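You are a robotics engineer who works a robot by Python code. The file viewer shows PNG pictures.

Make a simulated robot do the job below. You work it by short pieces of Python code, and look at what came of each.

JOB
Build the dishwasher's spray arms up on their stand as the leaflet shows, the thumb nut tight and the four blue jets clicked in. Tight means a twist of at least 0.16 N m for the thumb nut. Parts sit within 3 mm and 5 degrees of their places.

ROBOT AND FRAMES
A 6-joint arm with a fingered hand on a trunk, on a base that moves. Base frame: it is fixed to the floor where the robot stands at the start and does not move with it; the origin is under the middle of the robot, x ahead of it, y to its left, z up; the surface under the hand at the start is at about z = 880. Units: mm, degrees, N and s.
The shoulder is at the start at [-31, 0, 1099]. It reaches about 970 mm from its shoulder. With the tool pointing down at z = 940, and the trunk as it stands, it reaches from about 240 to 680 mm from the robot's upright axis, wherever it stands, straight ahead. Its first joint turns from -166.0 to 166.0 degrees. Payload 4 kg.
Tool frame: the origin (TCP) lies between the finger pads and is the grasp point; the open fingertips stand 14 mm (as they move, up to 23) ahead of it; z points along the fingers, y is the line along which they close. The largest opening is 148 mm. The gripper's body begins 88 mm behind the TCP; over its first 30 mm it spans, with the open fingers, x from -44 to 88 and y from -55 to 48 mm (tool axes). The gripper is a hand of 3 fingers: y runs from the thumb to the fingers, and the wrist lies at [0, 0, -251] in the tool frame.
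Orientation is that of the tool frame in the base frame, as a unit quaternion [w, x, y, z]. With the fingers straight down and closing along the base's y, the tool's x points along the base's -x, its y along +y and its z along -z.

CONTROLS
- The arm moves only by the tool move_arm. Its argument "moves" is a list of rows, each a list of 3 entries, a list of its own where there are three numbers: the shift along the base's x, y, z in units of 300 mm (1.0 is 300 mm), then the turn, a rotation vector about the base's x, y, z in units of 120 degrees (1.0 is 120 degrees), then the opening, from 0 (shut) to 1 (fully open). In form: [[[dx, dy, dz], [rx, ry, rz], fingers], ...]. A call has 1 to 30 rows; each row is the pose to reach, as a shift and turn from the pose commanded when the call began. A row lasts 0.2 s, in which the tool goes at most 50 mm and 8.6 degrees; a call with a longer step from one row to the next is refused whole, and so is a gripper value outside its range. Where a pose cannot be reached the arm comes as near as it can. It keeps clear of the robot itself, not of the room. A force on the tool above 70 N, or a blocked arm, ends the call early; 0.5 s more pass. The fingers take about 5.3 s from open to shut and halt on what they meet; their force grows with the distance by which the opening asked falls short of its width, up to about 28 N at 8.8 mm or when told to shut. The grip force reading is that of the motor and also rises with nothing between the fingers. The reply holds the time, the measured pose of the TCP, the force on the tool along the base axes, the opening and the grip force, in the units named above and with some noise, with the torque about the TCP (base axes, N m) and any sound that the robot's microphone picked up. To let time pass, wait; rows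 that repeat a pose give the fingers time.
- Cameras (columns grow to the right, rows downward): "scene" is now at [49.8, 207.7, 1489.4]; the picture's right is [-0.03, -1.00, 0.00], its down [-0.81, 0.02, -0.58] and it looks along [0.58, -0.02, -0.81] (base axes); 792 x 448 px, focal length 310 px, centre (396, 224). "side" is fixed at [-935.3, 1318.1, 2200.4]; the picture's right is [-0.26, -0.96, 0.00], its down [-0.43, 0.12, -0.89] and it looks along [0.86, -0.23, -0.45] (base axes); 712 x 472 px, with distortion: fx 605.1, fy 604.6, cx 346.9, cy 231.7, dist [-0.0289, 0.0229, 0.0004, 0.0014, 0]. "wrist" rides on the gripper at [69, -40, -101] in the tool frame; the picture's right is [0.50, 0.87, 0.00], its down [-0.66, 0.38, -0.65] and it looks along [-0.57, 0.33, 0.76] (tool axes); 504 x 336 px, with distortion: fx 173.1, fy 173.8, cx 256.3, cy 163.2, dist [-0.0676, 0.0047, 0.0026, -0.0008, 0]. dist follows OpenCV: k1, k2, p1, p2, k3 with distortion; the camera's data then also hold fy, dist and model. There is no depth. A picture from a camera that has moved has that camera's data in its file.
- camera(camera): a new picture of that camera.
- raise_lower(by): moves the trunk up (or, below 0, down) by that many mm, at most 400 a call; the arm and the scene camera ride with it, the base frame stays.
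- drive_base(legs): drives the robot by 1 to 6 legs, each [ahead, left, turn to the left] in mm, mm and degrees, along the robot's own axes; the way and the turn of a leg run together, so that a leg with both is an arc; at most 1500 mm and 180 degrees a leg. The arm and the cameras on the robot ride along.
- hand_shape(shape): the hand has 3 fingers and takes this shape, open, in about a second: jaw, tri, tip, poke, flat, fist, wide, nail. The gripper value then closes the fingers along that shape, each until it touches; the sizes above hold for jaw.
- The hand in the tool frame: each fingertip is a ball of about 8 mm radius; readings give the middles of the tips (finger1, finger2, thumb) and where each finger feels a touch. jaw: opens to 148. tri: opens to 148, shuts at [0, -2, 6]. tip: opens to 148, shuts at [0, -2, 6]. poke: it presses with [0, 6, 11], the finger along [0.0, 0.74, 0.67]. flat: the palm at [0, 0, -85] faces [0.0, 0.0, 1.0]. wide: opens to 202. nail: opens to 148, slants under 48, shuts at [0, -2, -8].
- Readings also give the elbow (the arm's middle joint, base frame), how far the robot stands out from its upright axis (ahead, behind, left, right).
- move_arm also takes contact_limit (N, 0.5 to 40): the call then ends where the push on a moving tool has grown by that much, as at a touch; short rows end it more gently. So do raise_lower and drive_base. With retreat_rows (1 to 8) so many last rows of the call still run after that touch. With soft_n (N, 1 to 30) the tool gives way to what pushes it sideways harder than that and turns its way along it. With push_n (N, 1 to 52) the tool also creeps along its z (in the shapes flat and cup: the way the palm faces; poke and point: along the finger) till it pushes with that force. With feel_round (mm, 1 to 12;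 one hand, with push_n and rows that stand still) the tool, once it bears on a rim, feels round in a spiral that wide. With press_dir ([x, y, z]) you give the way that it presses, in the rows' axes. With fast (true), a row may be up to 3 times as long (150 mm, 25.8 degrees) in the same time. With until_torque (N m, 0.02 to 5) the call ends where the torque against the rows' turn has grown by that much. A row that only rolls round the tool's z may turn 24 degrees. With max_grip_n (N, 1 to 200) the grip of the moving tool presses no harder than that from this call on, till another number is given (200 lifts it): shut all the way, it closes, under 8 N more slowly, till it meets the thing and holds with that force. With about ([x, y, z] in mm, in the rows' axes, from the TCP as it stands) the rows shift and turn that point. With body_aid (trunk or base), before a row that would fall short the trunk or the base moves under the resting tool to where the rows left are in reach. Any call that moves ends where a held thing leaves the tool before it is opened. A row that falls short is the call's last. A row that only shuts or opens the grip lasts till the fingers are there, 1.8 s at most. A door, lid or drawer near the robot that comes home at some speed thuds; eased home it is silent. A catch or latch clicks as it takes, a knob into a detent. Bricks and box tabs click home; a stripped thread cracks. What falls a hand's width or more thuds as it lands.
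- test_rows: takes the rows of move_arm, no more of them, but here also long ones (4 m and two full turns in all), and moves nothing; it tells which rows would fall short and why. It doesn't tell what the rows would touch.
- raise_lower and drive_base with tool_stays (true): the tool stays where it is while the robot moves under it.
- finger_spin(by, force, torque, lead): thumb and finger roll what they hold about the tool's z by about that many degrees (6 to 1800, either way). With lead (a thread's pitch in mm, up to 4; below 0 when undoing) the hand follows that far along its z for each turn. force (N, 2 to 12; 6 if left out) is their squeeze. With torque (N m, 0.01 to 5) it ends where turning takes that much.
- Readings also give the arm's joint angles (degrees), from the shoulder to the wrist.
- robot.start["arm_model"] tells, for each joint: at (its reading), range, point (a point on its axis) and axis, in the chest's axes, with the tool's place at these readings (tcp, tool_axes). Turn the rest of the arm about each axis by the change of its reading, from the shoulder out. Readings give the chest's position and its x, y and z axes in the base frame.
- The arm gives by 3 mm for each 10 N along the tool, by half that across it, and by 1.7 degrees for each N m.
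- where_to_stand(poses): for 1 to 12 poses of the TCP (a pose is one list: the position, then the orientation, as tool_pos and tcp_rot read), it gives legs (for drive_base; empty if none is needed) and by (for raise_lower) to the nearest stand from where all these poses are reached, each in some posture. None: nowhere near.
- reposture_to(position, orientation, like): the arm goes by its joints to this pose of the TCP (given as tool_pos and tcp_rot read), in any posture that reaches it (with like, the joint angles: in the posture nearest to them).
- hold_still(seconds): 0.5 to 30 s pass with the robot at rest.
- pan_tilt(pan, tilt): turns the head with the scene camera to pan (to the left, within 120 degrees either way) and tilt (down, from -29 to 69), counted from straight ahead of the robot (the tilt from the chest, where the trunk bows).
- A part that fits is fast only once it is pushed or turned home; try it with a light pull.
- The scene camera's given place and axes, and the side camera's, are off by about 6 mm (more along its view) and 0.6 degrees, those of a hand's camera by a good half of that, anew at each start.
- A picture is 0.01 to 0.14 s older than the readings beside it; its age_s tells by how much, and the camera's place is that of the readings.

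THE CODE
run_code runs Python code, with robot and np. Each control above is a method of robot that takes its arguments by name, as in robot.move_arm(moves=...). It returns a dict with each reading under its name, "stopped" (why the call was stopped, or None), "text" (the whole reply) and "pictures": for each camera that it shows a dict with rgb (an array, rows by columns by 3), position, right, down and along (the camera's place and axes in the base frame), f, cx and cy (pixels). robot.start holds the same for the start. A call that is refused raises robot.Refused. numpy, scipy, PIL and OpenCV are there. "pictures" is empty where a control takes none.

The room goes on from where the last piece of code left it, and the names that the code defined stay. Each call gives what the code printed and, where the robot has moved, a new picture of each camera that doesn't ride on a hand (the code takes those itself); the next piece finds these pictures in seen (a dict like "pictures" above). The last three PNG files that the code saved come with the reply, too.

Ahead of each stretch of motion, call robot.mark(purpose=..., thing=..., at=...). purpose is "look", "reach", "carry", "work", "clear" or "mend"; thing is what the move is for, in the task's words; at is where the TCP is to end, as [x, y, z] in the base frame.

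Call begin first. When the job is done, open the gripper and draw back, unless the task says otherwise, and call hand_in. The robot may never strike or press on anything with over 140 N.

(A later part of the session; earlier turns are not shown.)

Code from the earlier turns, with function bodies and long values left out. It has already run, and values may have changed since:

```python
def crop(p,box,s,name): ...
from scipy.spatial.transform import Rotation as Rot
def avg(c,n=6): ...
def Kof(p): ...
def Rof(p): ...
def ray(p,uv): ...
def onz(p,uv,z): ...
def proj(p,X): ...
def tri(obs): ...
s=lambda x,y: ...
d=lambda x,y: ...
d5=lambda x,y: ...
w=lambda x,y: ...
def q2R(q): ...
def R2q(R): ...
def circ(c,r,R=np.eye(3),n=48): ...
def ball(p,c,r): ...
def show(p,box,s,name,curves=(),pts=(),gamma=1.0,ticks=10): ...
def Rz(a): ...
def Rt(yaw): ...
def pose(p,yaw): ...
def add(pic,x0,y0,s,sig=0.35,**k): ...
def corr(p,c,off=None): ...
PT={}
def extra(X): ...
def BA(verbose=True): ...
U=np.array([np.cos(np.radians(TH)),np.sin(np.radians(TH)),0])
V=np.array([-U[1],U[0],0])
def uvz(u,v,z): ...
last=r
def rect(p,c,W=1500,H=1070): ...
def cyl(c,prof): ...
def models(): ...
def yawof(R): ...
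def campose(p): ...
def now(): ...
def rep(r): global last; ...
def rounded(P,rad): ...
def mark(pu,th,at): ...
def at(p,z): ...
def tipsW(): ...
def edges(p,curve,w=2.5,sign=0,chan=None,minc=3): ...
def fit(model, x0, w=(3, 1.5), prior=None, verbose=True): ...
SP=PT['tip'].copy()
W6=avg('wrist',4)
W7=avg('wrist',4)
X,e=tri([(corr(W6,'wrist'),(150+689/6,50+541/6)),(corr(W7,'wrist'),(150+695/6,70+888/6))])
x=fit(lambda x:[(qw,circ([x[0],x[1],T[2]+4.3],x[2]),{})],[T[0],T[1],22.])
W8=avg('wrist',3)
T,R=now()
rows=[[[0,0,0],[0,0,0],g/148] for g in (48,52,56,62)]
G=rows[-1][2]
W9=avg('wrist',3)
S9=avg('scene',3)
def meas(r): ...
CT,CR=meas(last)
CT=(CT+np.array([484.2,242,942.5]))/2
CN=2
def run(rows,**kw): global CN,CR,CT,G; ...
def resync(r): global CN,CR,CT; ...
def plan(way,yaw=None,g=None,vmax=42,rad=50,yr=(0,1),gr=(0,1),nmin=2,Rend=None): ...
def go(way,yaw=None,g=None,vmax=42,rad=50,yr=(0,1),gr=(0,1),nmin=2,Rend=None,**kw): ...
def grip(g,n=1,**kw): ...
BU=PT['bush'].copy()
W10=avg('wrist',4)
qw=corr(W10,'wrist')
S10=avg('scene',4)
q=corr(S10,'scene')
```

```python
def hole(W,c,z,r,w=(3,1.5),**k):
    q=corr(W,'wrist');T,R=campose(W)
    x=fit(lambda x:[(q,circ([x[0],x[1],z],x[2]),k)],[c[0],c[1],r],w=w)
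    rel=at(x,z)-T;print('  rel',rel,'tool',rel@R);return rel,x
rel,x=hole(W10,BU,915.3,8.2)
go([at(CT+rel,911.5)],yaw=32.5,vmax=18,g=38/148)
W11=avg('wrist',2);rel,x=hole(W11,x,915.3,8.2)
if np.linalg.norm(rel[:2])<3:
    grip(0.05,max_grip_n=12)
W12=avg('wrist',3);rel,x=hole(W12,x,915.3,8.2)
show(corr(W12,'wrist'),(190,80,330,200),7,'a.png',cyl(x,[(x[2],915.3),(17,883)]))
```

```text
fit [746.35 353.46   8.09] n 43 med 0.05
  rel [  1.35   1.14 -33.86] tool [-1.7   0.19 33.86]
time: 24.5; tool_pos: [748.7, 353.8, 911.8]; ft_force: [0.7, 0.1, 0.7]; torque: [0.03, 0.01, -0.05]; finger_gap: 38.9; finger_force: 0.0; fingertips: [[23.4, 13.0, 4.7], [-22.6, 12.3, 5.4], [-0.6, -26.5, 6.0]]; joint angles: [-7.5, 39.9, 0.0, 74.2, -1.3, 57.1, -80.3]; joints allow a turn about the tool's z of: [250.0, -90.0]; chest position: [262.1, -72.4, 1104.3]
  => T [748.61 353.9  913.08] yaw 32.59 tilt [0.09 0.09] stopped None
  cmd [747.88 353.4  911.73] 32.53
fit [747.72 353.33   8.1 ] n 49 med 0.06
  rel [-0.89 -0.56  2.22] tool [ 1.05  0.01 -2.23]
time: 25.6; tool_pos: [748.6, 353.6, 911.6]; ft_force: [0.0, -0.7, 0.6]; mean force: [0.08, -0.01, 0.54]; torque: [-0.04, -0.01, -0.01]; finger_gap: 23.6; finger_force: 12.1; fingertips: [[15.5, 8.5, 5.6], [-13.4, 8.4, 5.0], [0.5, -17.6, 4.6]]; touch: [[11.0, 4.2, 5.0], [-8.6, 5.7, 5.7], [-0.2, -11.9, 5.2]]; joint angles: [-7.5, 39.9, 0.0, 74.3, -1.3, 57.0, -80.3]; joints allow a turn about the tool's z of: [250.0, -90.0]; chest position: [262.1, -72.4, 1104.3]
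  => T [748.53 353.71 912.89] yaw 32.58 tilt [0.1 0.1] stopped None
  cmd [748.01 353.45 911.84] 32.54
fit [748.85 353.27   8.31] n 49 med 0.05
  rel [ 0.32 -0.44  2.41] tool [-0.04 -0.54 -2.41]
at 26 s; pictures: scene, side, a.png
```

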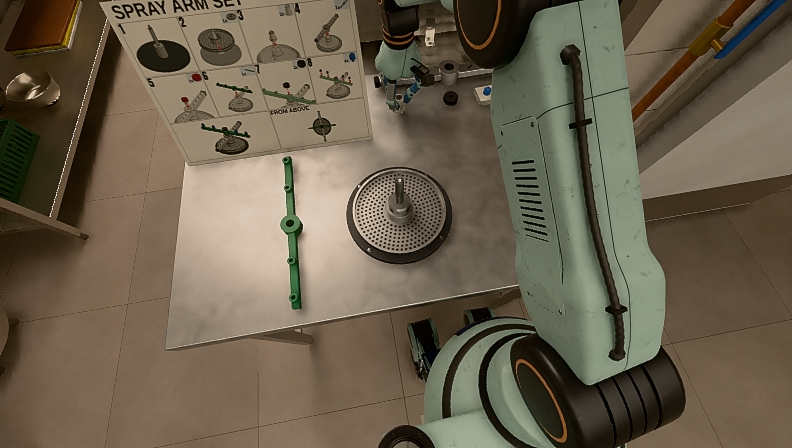

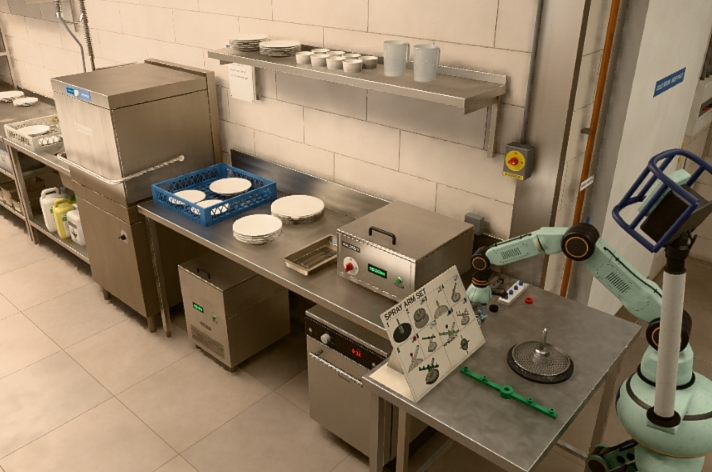

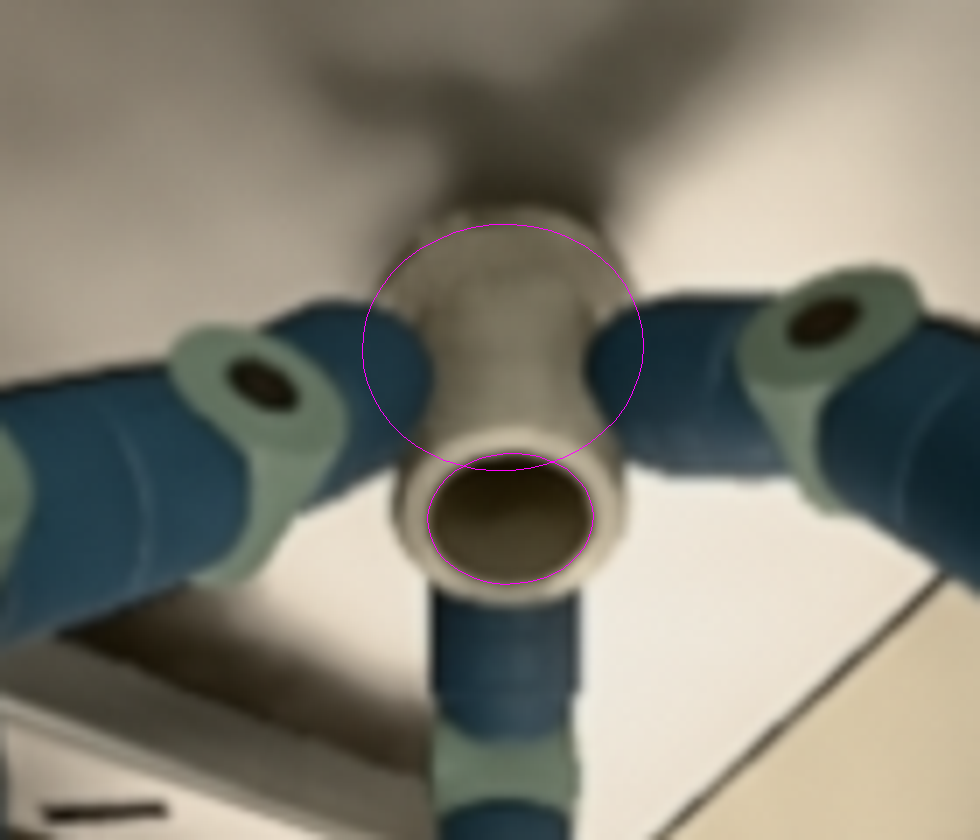

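```python
SP=np.array([484.0,242.1,1024.])
mark('carry','white bush',at(SP,972))
go([at(CT,975),at(SP+(CT-SP)*0.45-10*V,1085),at(SP,1085),at(SP,1064)],yaw=32.5,rad=[50,60,20],vmax=40)
W13=avg('wrist',4);S13=avg('scene',3);T,R=now();qw=corr(W13,'wrist')
show(qw,(190,20,330,190),7,'a.png',[circ(T+[0.3,-.4,2.4],8.3),circ(T+[0.3,-.4,-33],17)]+cyl(SP,[(4,1024),(8,1010),(8,939.5),(19,939.5),(28,921)]))
q=corr(S13,'scene');show(q,(350,120,450,240),8,'b.png',[circ(T+[0.3,-.4,-33],17)]+cyl(SP,[(8,939.5)]))
```

```text
time: 28.7; tool_pos: [482.4, 240.9, 1064.6]; ft_force: [0.9, -0.2, -0.6]; torque: [-0.02, 0.02, -0.03]; finger_gap: 23.6; finger_force: 11.4; fingertips: [[14.6, 8.9, 4.8], [-14.3, 7.0, 5.0], [0.5, -17.6, 4.6]]; touch: [[10.2, 5.4, 4.1], [-9.6, 5.9, 4.4], [-1.2, -12.4, 4.9]]; joint angles: [-24.5, -6.7, 0.0, 122.0, -4.3, 56.8, -61.9]; joints allow a turn about the tool's z of: [230.0, -110.0]; chest position: [262.2, -72.3, 1104.3]
  => T [ 483.01  240.89 1063.36] yaw 32.56 tilt [ 0.01 -0.12] stopped None
  cmd [ 483.78  241.9  1064.  ] 32.52
at 29 s; pictures: scene, side, a.png, b.png
```

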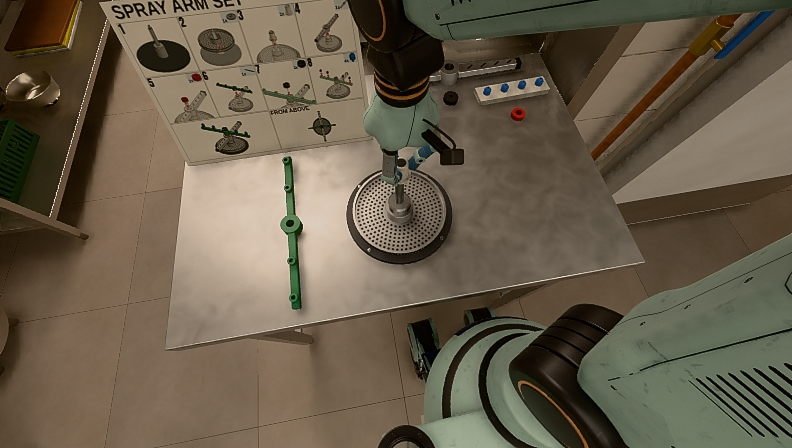

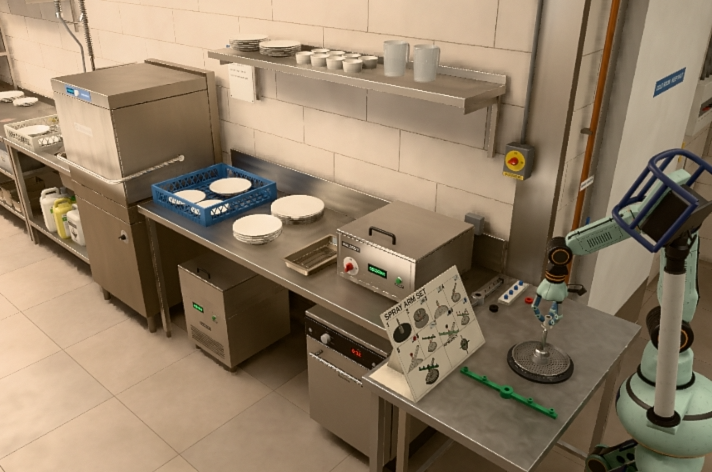

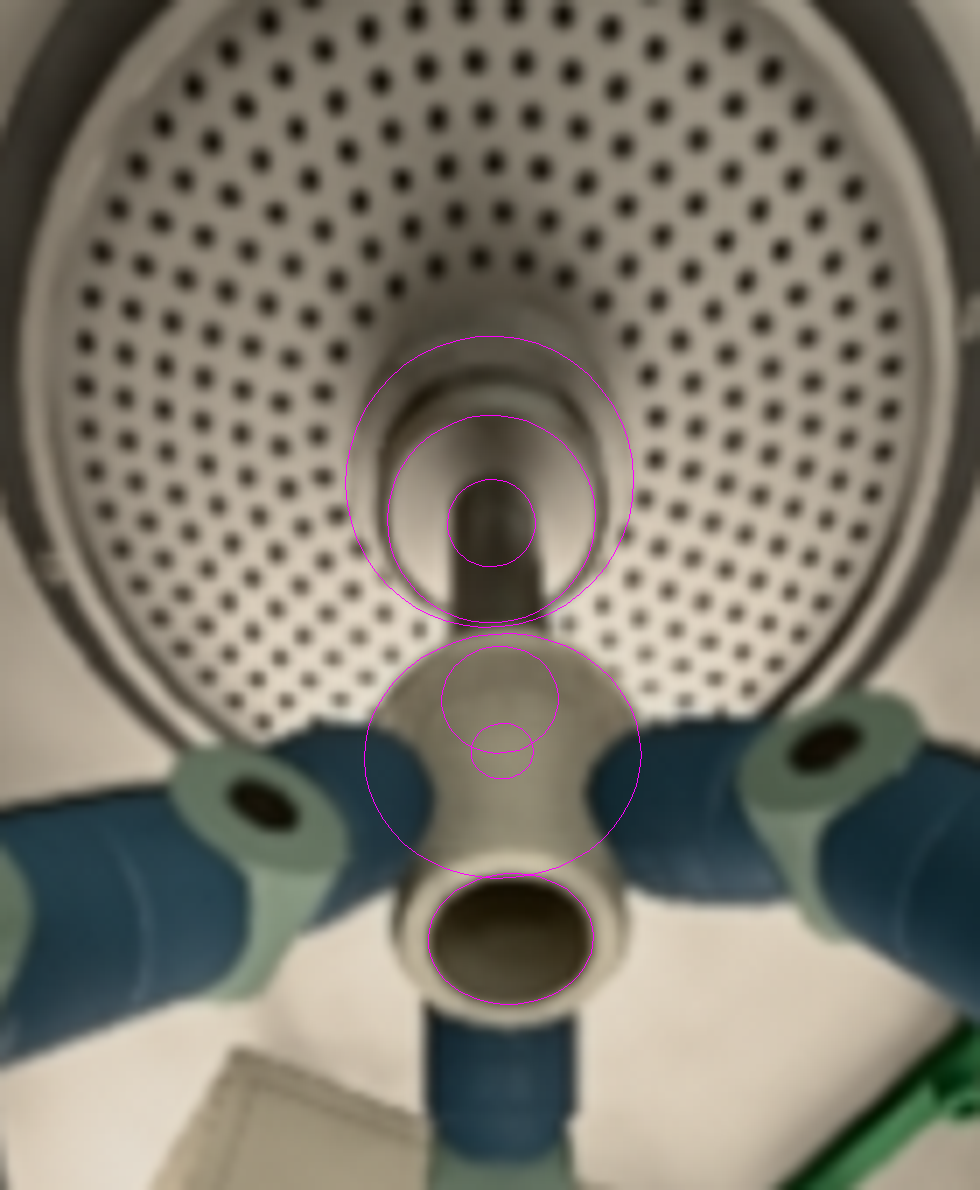

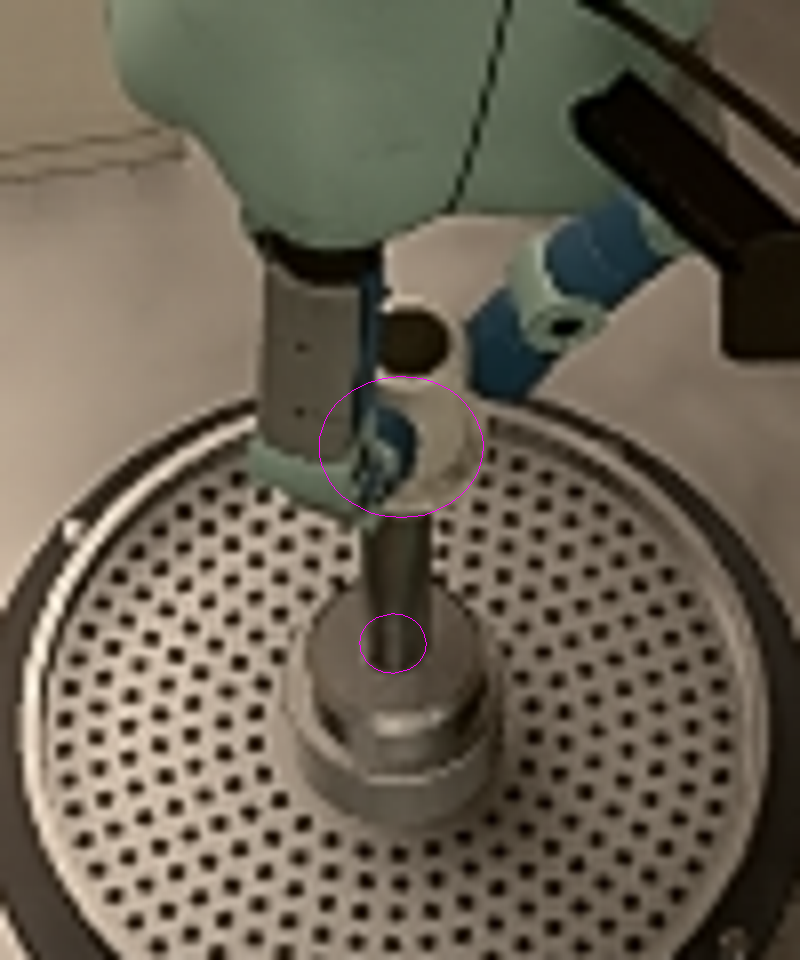

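```python
c=CT+np.array([0.6,1.3,0])
go([at(c,1054),at(c,969)],yaw=32.5,vmax=5,rad=4,contact_limit=6)
W14=avg('wrist',3);T,R=now();qw=corr(W14,'wrist')
show(qw,(190,70,330,240),6,'a.png',cyl(SP,[(4,1024),(8,1010),(17,939.5),(19,939.5),(11.5,975)]))
```

```text
time: 34.3; tool_pos: [483.2, 243.7, 970.9]; ft_force: [0.8, 0.7, 2.7]; torque: [-0.01, 0.02, -0.02]; finger_gap: 22.8; finger_force: 11.5; fingertips: [[14.6, 8.9, 4.8], [-14.4, 8.0, 5.2], [-1.1, -17.2, 5.8]]; touch: [[10.8, 6.6, 5.2], [-9.4, 5.2, 4.9], [-0.9, -12.7, 5.3]]; joint angles: [-23.6, 2.6, 0.0, 129.1, -5.3, 40.4, -61.1]; joints allow a turn about the tool's z of: [230.0, -110.0]; chest position: [262.0, -72.5, 1104.3]
  => T [482.94 243.07 969.49] yaw 32.65 tilt [-0.02  0.  ] stopped None
  cmd [484.16 243.23 969.2 ] 32.52
at 34 s; pictures: scene, side, a.png
```

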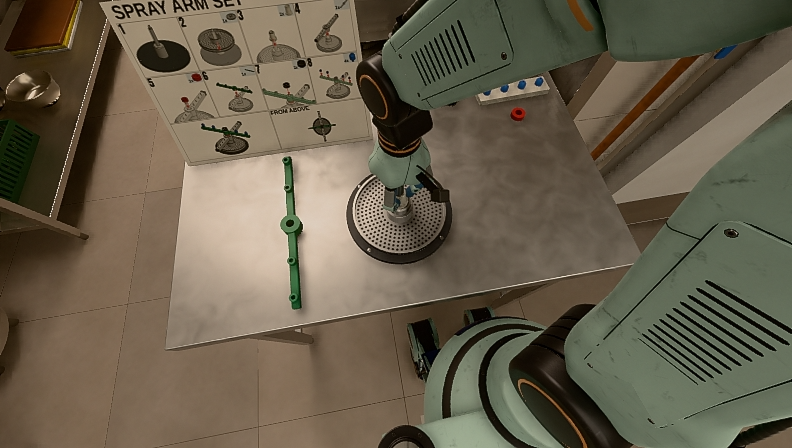

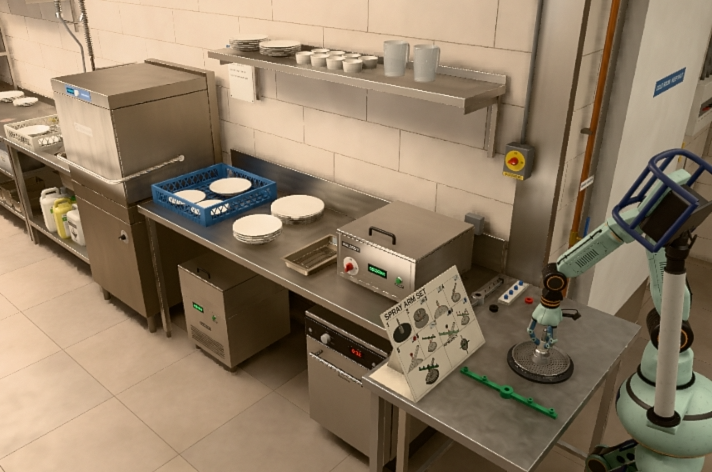

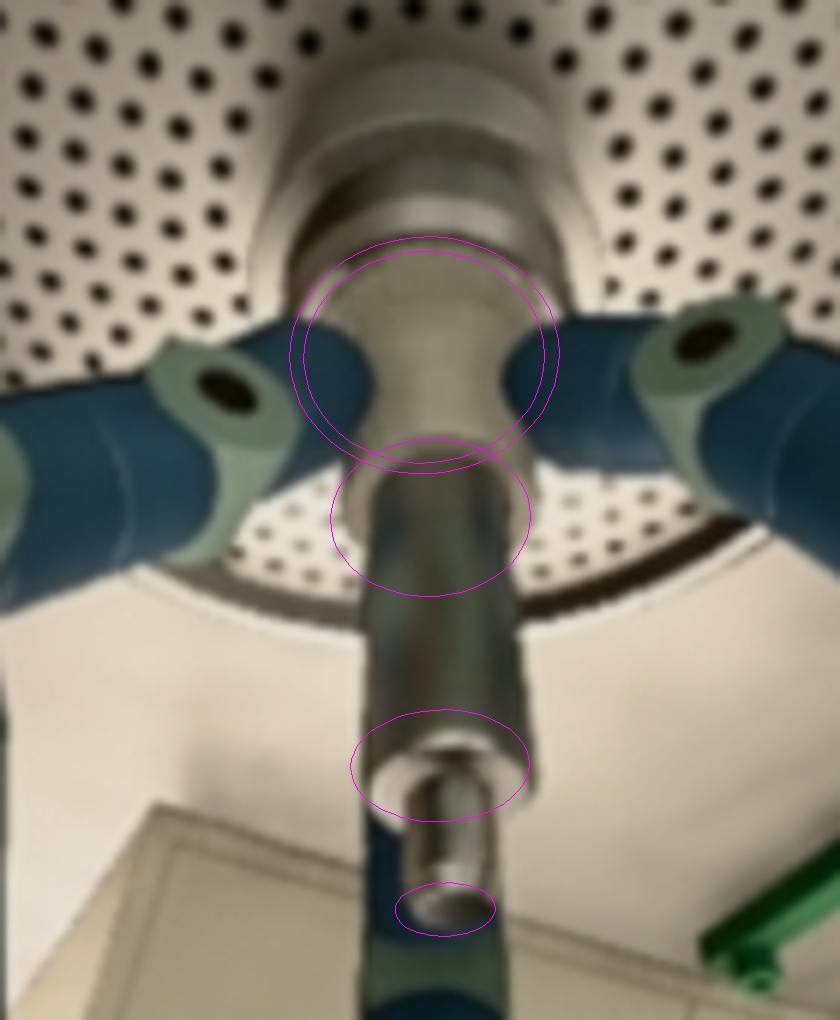

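```python
ST=PT['steel'].copy()
mark('clear','white bush',at(CT,1060))
grip(36/148)
mark('reach','steel spray arm',at(ST+4*U,904))
go([at(CT,1080),at(ST+4*U-50*U,1020),at(ST+4*U,985),at(ST+4*U,950)],yaw=-57.3,g=80/148,rad=[34,60,20],yr=(0.05,0.9),gr=(0,0.8))
W15=avg('wrist',4);qw=corr(W15,'wrist');S15=avg('scene',4)
def seg(a,b,n=30): return np.linspace(np.array(a,float),np.array(b,float),n)
def armlines(c,ang,hw,z,a=28,b=150):
    e=np.array([np.cos(np.radians(ang)),np.sin(np.radians(ang)),0]);n=np.array([-e[1],e[0],0])
    return [seg(at(c,z)+s*a*e+t*hw*n,at(c,z)+s*b*e+t*hw*n) for s in(1,-1) for t in (1,-1)]
show(qw,(100,0,420,240),5,'a.png',cyl(ST,[(12,914.5),(24,914.5),(24,880)])+armlines(ST,122.7,15,904.7)+armlines(ST,122.7,15,890))
q=corr(S15,'scene');show(q,(340,0,560,280),5,'b.png',cyl(SP,[(11.5,975),(17,942)]))
```

```text
time: 35.5; tool_pos: [484.0, 243.3, 967.7]; ft_force: [-0.2, -0.2, -1.4]; mean force: [0.32, 0.29, 1.12]; torque: [-0.02, -0.01, -0.02]; finger_gap: 35.7; finger_force: 0.1; fingertips: [[21.7, 13.0, 6.0], [-23.2, 13.3, 6.0], [0.1, -25.9, 5.7]]; joint angles: [-23.6, 2.8, 0.0, 129.3, -5.3, 40.1, -61.0]; joints allow a turn about the tool's z of: [230.0, -110.0]; chest position: [262.1, -72.4, 1104.3]
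  => T [485.21 242.22 967.88] yaw 32.52 tilt [ 0.04 -0.04] stopped None
  cmd [484.24 243.15 968.96] 32.53
time: 39.7; tool_pos: [892.0, 277.3, 951.2]; ft_force: [-0.4, 0.7, 0.3]; torque: [0.02, -0.03, -0.02]; finger_gap: 78.3; finger_force: 0.1; fingertips: [[41.5, 23.3, 5.7], [-40.7, 23.9, 6.2], [0.0, -47.9, 5.6]]; joint angles: [5.7, 52.7, 0.0, 42.0, 0.9, 76.6, -4.7]; joints allow a turn about the tool's z of: [170.0, -160.0]; chest position: [262.0, -72.4, 1104.3]
  => T [892.56 275.2  951.93] yaw -57.06 tilt [-0.11 -0.11] stopped None
  cmd [893.29 275.61 950.26] -57.24
at 40 s; pictures: scene, side, a.png, b.png
```

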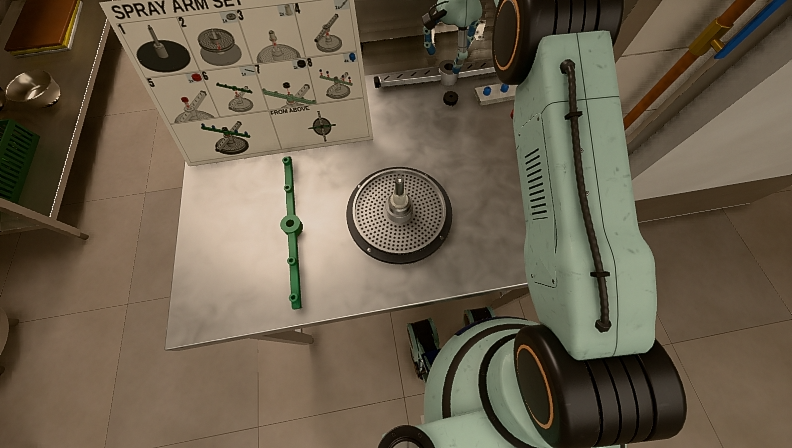

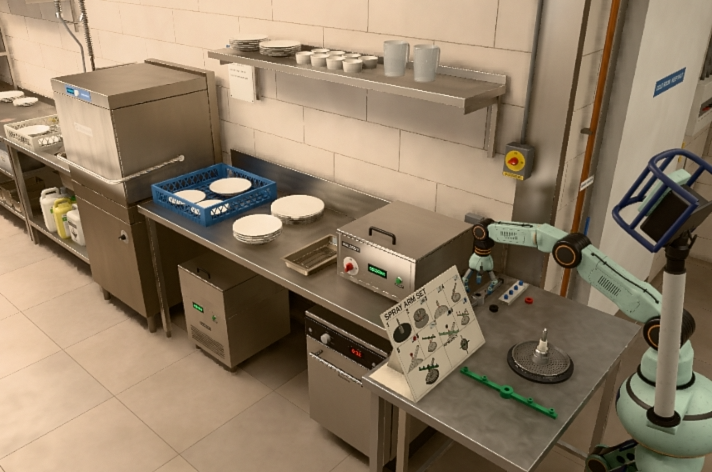

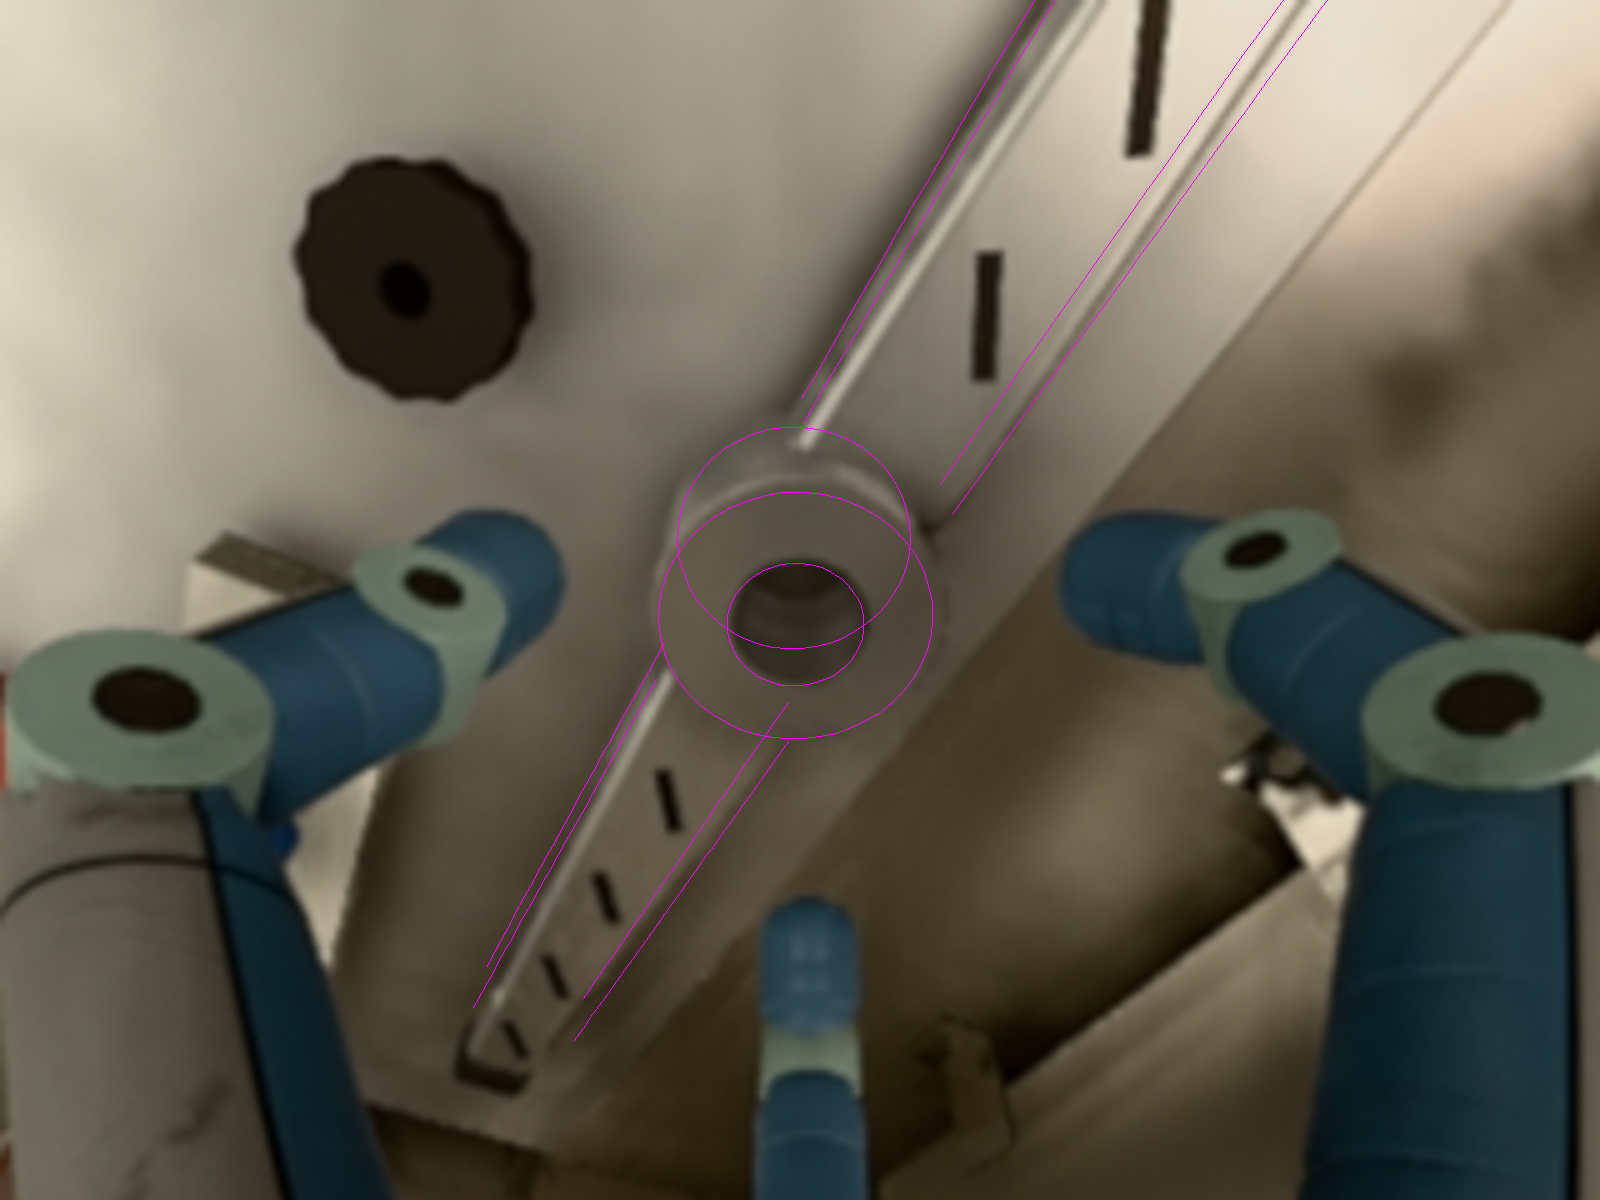

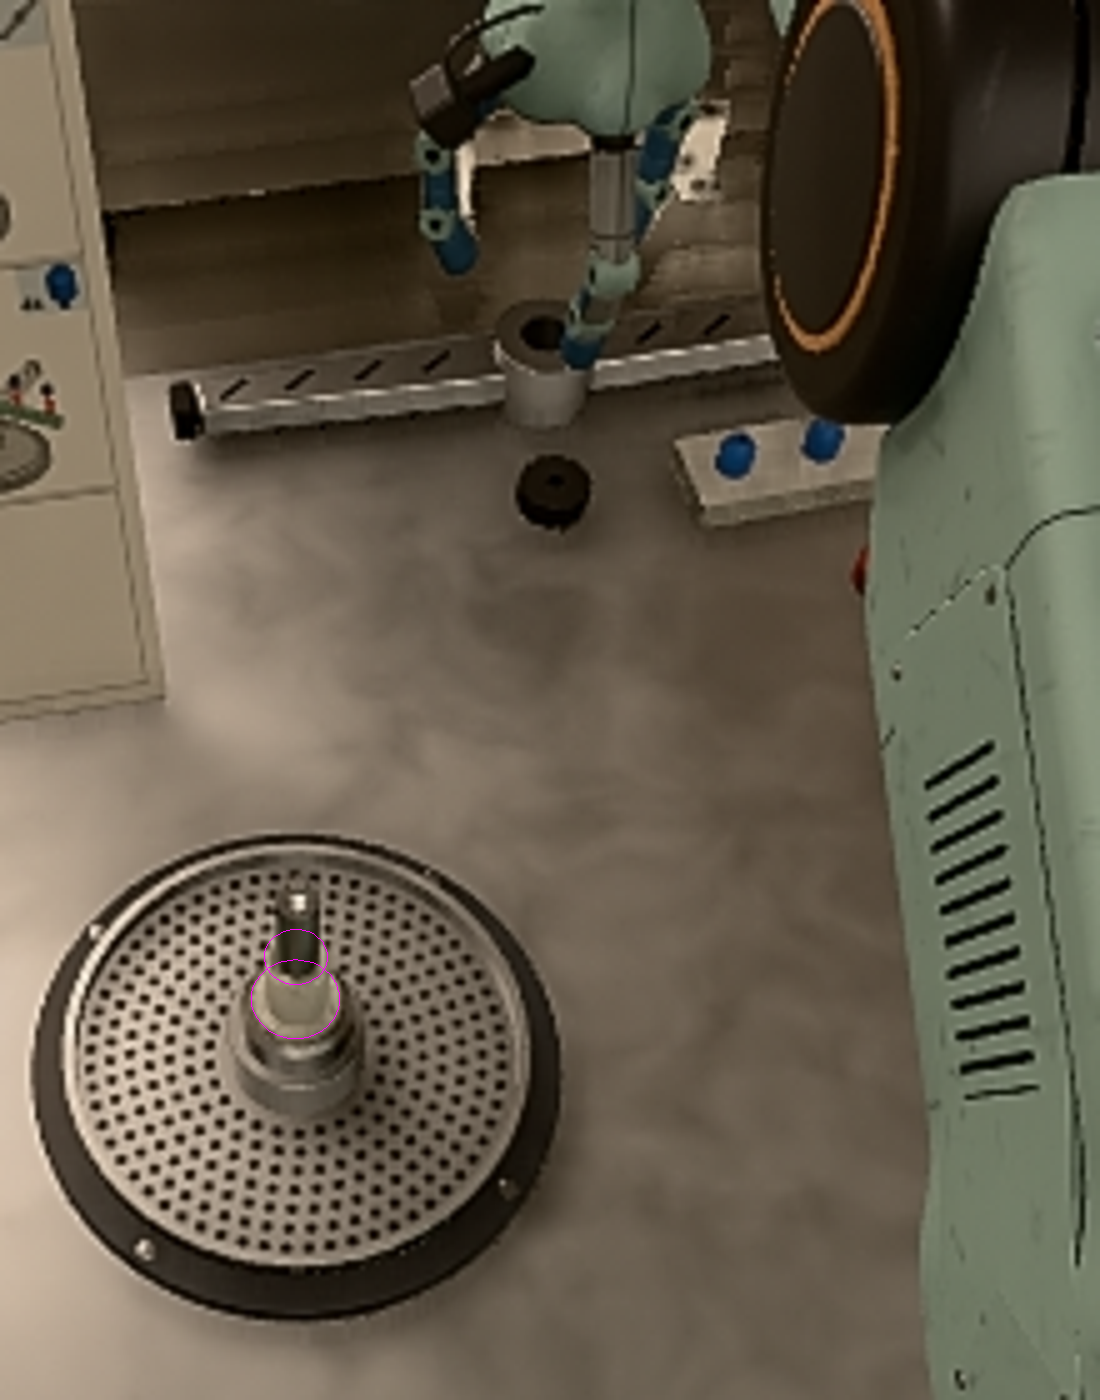

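```python
rel,x=hole(W15,ST,914.5,12.)
go([at(CT+rel+3.3*U,903.5)],yaw=-57.3,vmax=16,g=78/148)
W16=avg('wrist',3);rel,x=hole(W16,x,914.5,12.)
if np.linalg.norm((rel+3.3*U)[:2])<2.5 and np.linalg.norm(last['ft_force'])<4:
    grip(0.2,max_grip_n=24)
W17=avg('wrist',3);rel,x=hole(W17,x,914.5,12.)
show(corr(W17,'wrist'),(100,0,420,260),4,'a.png',cyl(x,[(x[2],914.5),(26,914.5),(26,880)])+armlines(x,122.7,14,904.7))
```

```text
fit [889.96 274.33  12.18] n 49 med 0.06
  rel [ -2.6   -0.87 -37.43] tool [ 0.7  -2.56 37.44]
time: 41.0; tool_pos: [892.5, 277.5, 904.6]; ft_force: [-0.4, 0.2, -0.3]; torque: [-0.01, 0.01, -0.01]; finger_gap: 77.9; finger_force: 0.1; fingertips: [[41.5, 23.3, 5.7], [-40.7, 23.9, 6.2], [1.1, -47.8, 6.2]]; joint angles: [5.7, 55.1, 0.0, 44.9, 0.9, 71.3, -4.7]; joints allow a turn about the tool's z of: [170.0, -160.0]; chest position: [262.1, -72.4, 1104.3]
  => T [893.35 275.01 904.62] yaw -57.03 tilt [-0.01 -0.07] stopped None
  cmd [893.38 276.46 903.69] -57.24
fit [889.64 274.25  12.01] n 49 med 0.1
  rel [-3.71 -0.76  9.88] tool [ 1.37 -3.53 -9.87]
time: 42.5; tool_pos: [892.6, 277.5, 904.3]; ft_force: [0.4, 0.0, -0.2]; mean force: [0.37, 0.33, -0.16]; torque: [-0.03, 0.0, -0.01]; finger_gap: 49.4; finger_force: 23.8; fingertips: [[19.7, 17.1, 4.0], [-21.4, 16.2, 4.2], [-0.2, -33.4, 6.7]]; touch: [[20.0, 11.8, 3.6], [-20.7, 11.9, 4.6], [0.2, -29.3, 5.8]]; joint angles: [5.7, 55.2, 0.0, 44.8, 0.9, 71.3, -4.7]; joints allow a turn about the tool's z of: [170.0, -160.0]; chest position: [262.2, -72.3, 1104.3]
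  => T [893.4  275.07 904.31] yaw -57.04 tilt [-0.04 -0.08] stopped None
  cmd [893.32 276.43 903.79] -57.19
fit [888.11 272.84  12.08] n 49 med 0.1
  rel [-5.29 -2.23 10.19] tool [  1.    -5.67 -10.19]
at 42 s; pictures: scene, side, a.png
```

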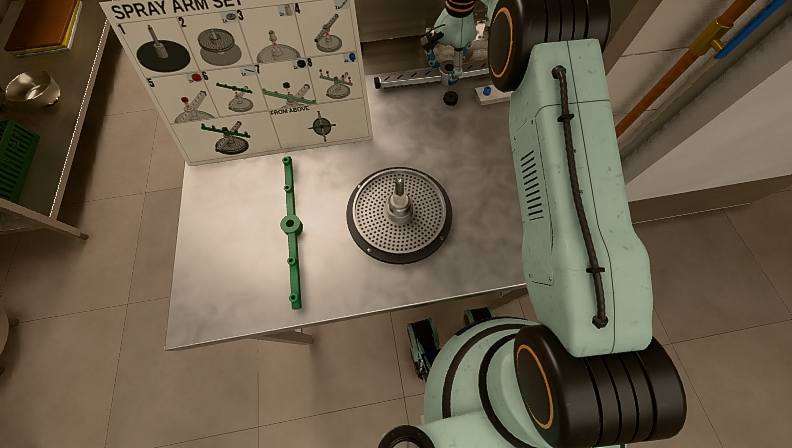

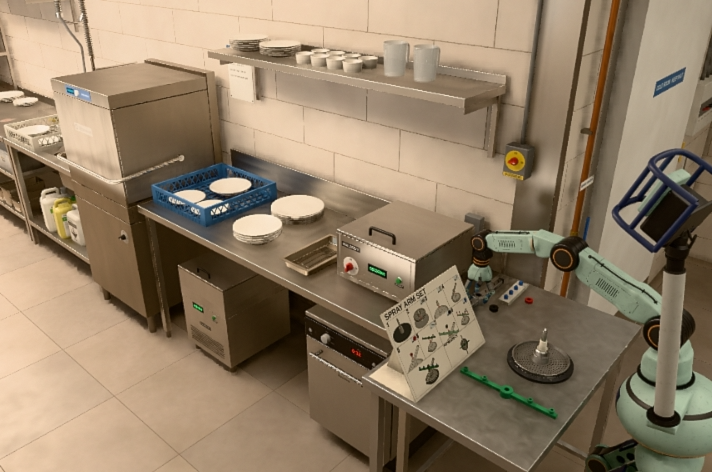

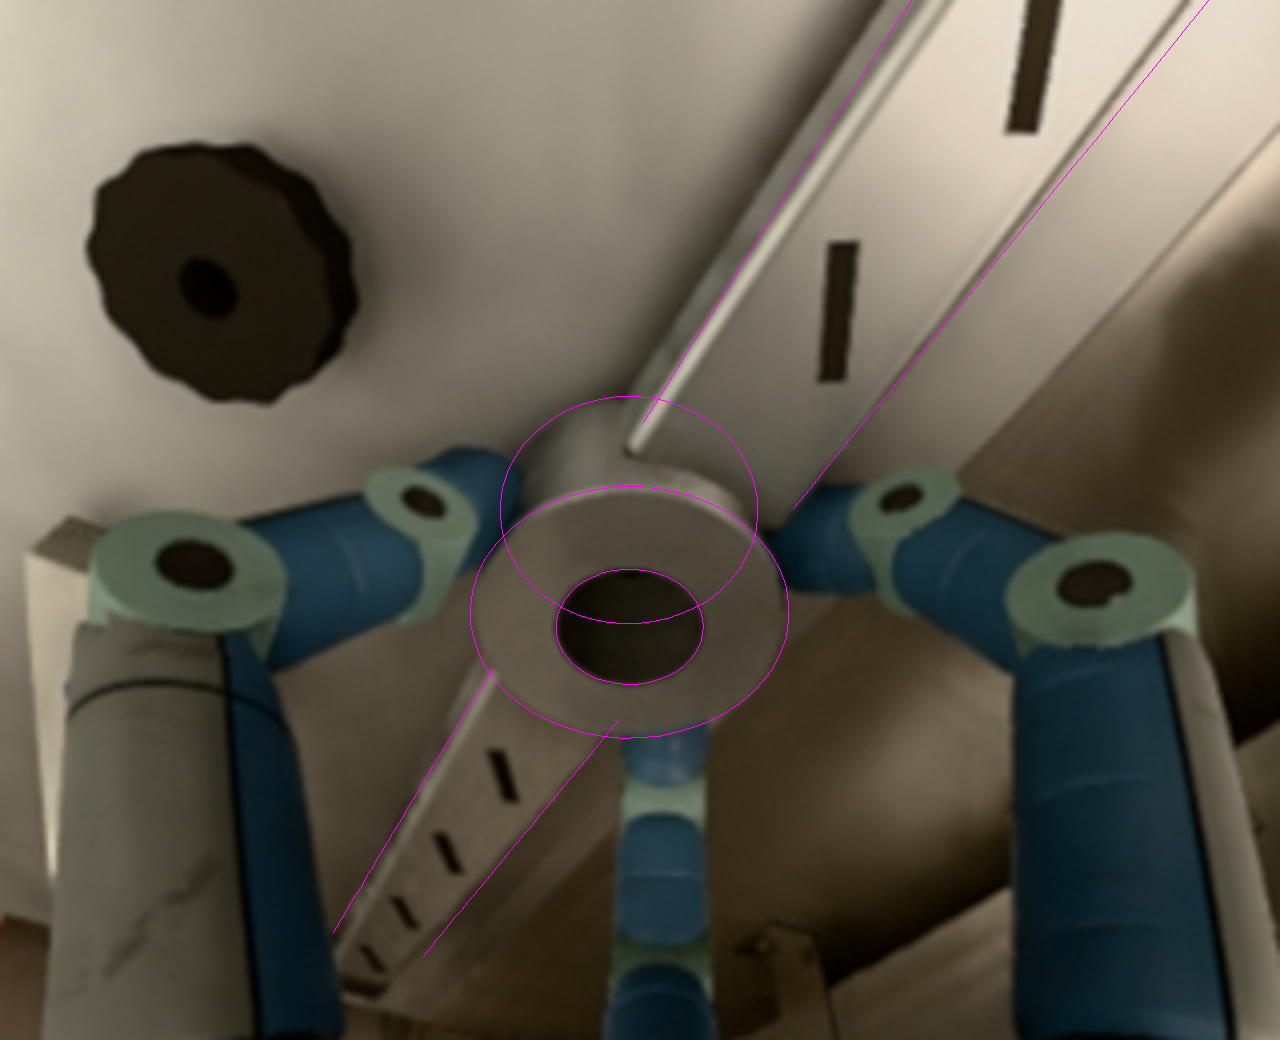

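```python
off=Rt(32.5)@np.array([1.0,-5.4,0]);tgt=SP-off
mark('carry','steel spray arm',at(tgt,967))
go([at(CT,985),uvz(700,-190,1085),at(tgt,1085),at(tgt,1060)],yaw=32.5,rad=[45,70,23],vmax=32,yr=(0.2,0.9))
W18=avg('wrist',4);S18=avg('scene',4);D18=avg('side',4);T,R=now();qw=corr(W18,'wrist')
rel,x=hole(W18,T+off,T[2]+10.2,12.)
show(qw,(100,0,420,260),4,'a.png',cyl(x,[(x[2],T[2]+10.2),(26,T[2]+10.2),(26,T[2]-24.3)])+armlines(x,32.5,14,T[2]+.4)+cyl(SP,[(17,942),(28,921)]))
q=corr(S18,'scene');show(q,(320,60,480,340),4,'b.png',cyl(x,[(26,T[2]-24.3)])+armlines(x,32.5,14,T[2]+.4))
```

```text
time: 47.5; tool_pos: [481.8, 245.4, 1057.6]; ft_force: [0.0, 0.4, -3.6]; torque: [0.02, 0.02, -0.05]; finger_gap: 51.6; finger_force: 24.1; fingertips: [[22.2, 12.9, 3.9], [-21.7, 13.7, 3.6], [-0.2, -37.1, 5.9]]; touch: [[21.5, 7.9, 5.1], [-20.8, 7.9, 5.0], [0.7, -32.8, 6.6]]; joint angles: [-25.2, -5.5, 0.0, 121.6, -4.5, 56.5, -60.9]; joints allow a turn about the tool's z of: [230.0, -110.0]; chest position: [262.1, -72.3, 1104.3]
  => T [ 481.92  245.72 1058.69] yaw 32.51 tilt [-0.24 -0.37] stopped None
  cmd [ 481.93  246.91 1059.87] 32.50
fit [485.98 237.55  11.62] n 38 med 0.19
  rel [ 4.06 -8.17 10.2 ] tool [  1.04  -9.1  -10.16]
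at 48 s; pictures: scene, side, a.png, b.png
```

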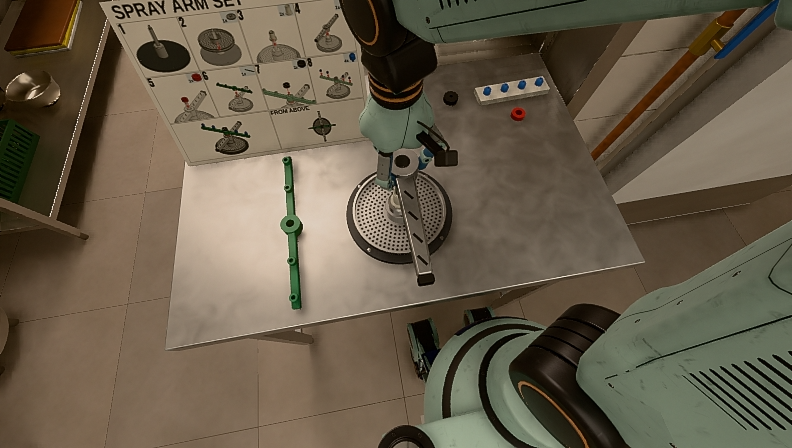

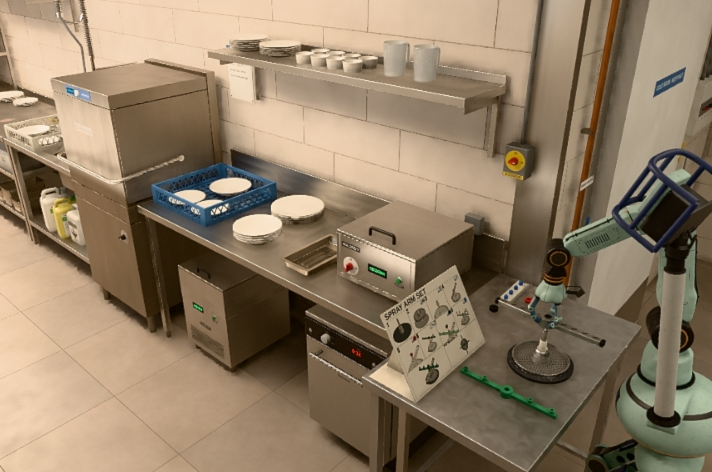

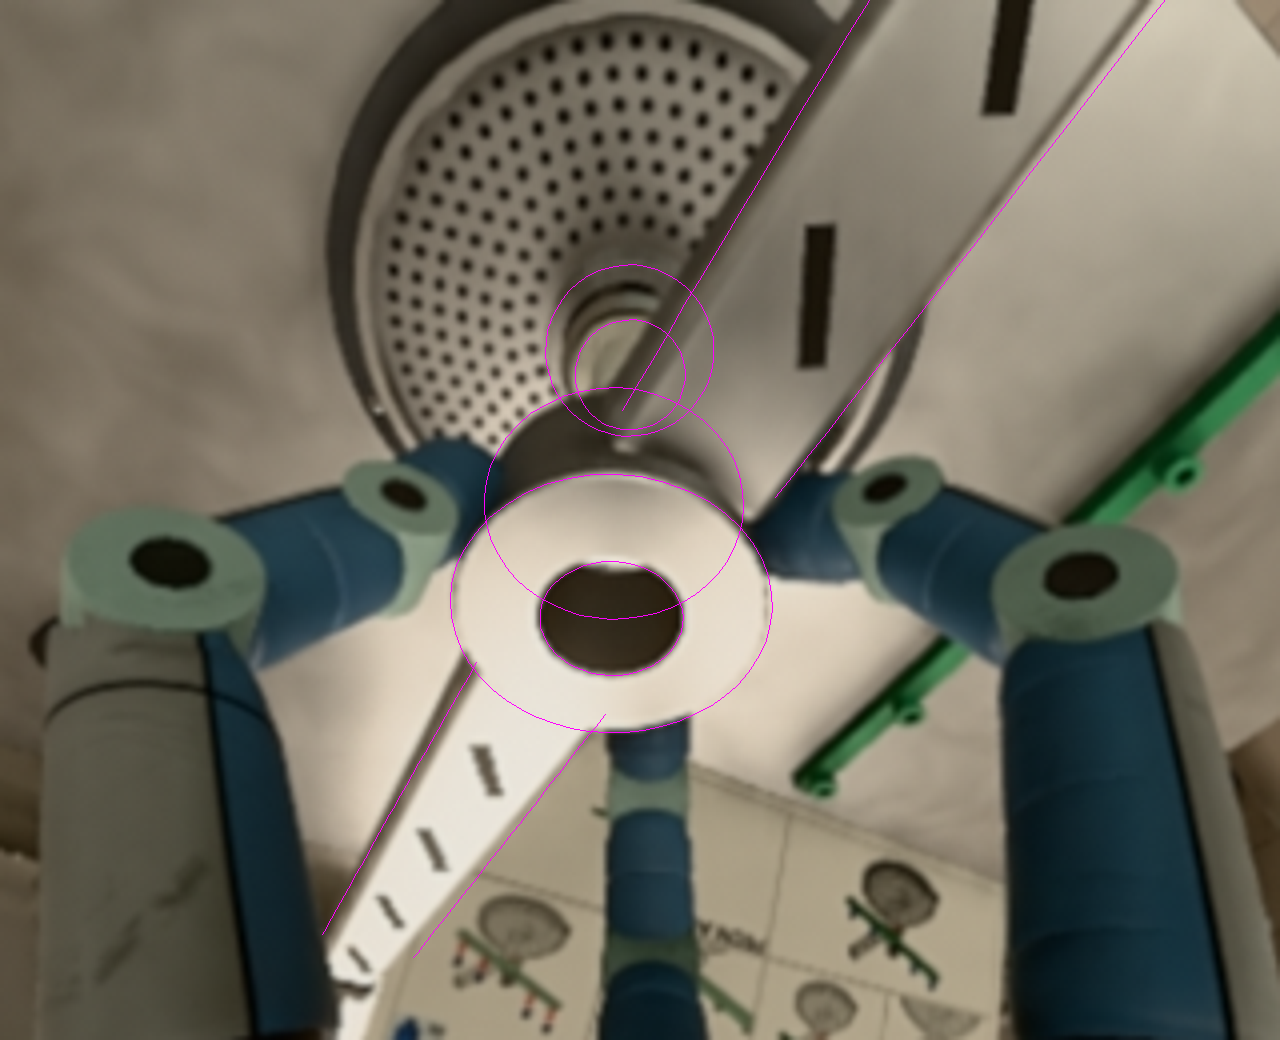

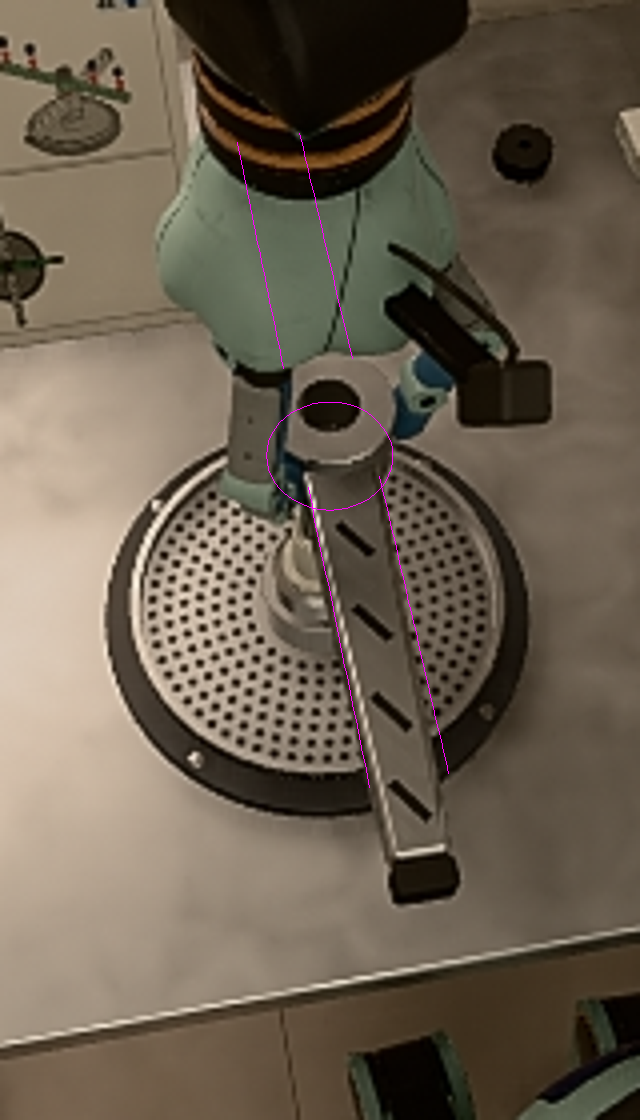

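```python
def toolcam(W):
    q=corr(W,'wrist');T,R=campose(W);q['position']=(q['position']-T)@R
    q['right'],q['down'],q['along']=Rof(q)@R;return q
def arc(c,r,a0,a1,n=30):
    t=np.radians(np.linspace(a0,a1,n));return np.array(c,float)+np.c_[r*np.cos(t),r*np.sin(t),0*t]
def slot(cx,cy,a,L,Wd,z):
    e=np.array([np.cos(np.radians(a)),np.sin(np.radians(a)),0]);n=np.array([-e[1],e[0],0]);c=np.array([cx,cy,z])
    return [seg(c-e*(L-1.5)+s*n*Wd,c+e*(L-1.5)+s*n*Wd,8) for s in(1,-1)]+[seg(c+s*e*L-n*.5,c+s*e*L+n*.5,4) for s in (1,-1)]
q17=toolcam(W17);q16=toolcam(W16);q18=toolcam(W18)
f=lambda x,y:onz(q17,(100+x/4,y/4),-0.3)
for a,b in [((843,242),(832,382)),((496,750),(511,802)),((441,832),(455,874))]:
    A,B=f(*a),f(*b);print((A+B)/2,np.linalg.norm(A-B),np.degrees(np.arctan2(*(A-B)[[1,0]])))
def steelmodel(x,sh):
    Rm=Rot.from_rotvec(np.radians(x[3:6])).as_matrix()
    cs=[circ([0,0,0],sh[0]),arc([0,0,0],sh[1],60,200)]
    for cx in (sh[2],sh[3],-sh[2],-sh[3]): cs+=slot(cx,0,sh[4],sh[5],sh[6],sh[7])
    return [c@Rm.T+x[:3] for c in cs]
y=fit(lambda y:[(q16,c,{}) for c in steelmodel(np.r_[y[0],y[1],-10,0,0,y[2]],y[3:])],[1.37,-3.53,0,12,25.8,56,91,-35,8.5,1.7,10],w=(2.5,1.5,1.2))
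sh=y[3:]
x17=fit(lambda x:[(q17,c,{}) for c in steelmodel(x,sh)],[1,-5.7,-10,0,0,0],w=(2,1.2))
x18=fit(lambda x:[(q18,c,{}) for c in steelmodel(x,sh)],[1,-9.1,-10,0,0,0],w=(2,1.5,1.2))
show(q16,(180,0,400,240),5,'a.png',steelmodel(np.r_[y[0],y[1],-10,0,0,y[2]],sh))
show(q18,(180,0,400,240),5,'b.png',steelmodel(x18,sh))
```

```text
[55.19 -4.69 -0.3 ] 18.11203835108764 -35.40414742817687
[-55.95  -5.    -0.3 ] 18.082243862394545 -33.78634978742346
[-91.13  -5.19  -0.3 ] 18.764776379323987 -30.824308392997207
fit [  1.48  -3.59   0.44  11.99  25.04  54.2   88.71 -35.42   8.83   1.9
   7.82] n 163 med 0.09
fit [  1.24  -5.85 -10.53  -0.9   -0.04   0.15] n 165 med 0.1
fit [  1.23  -9.4  -10.23  -0.47  -0.42   0.31] n 153 med 0.21
at 48 s; pictures: a.png, b.png
```

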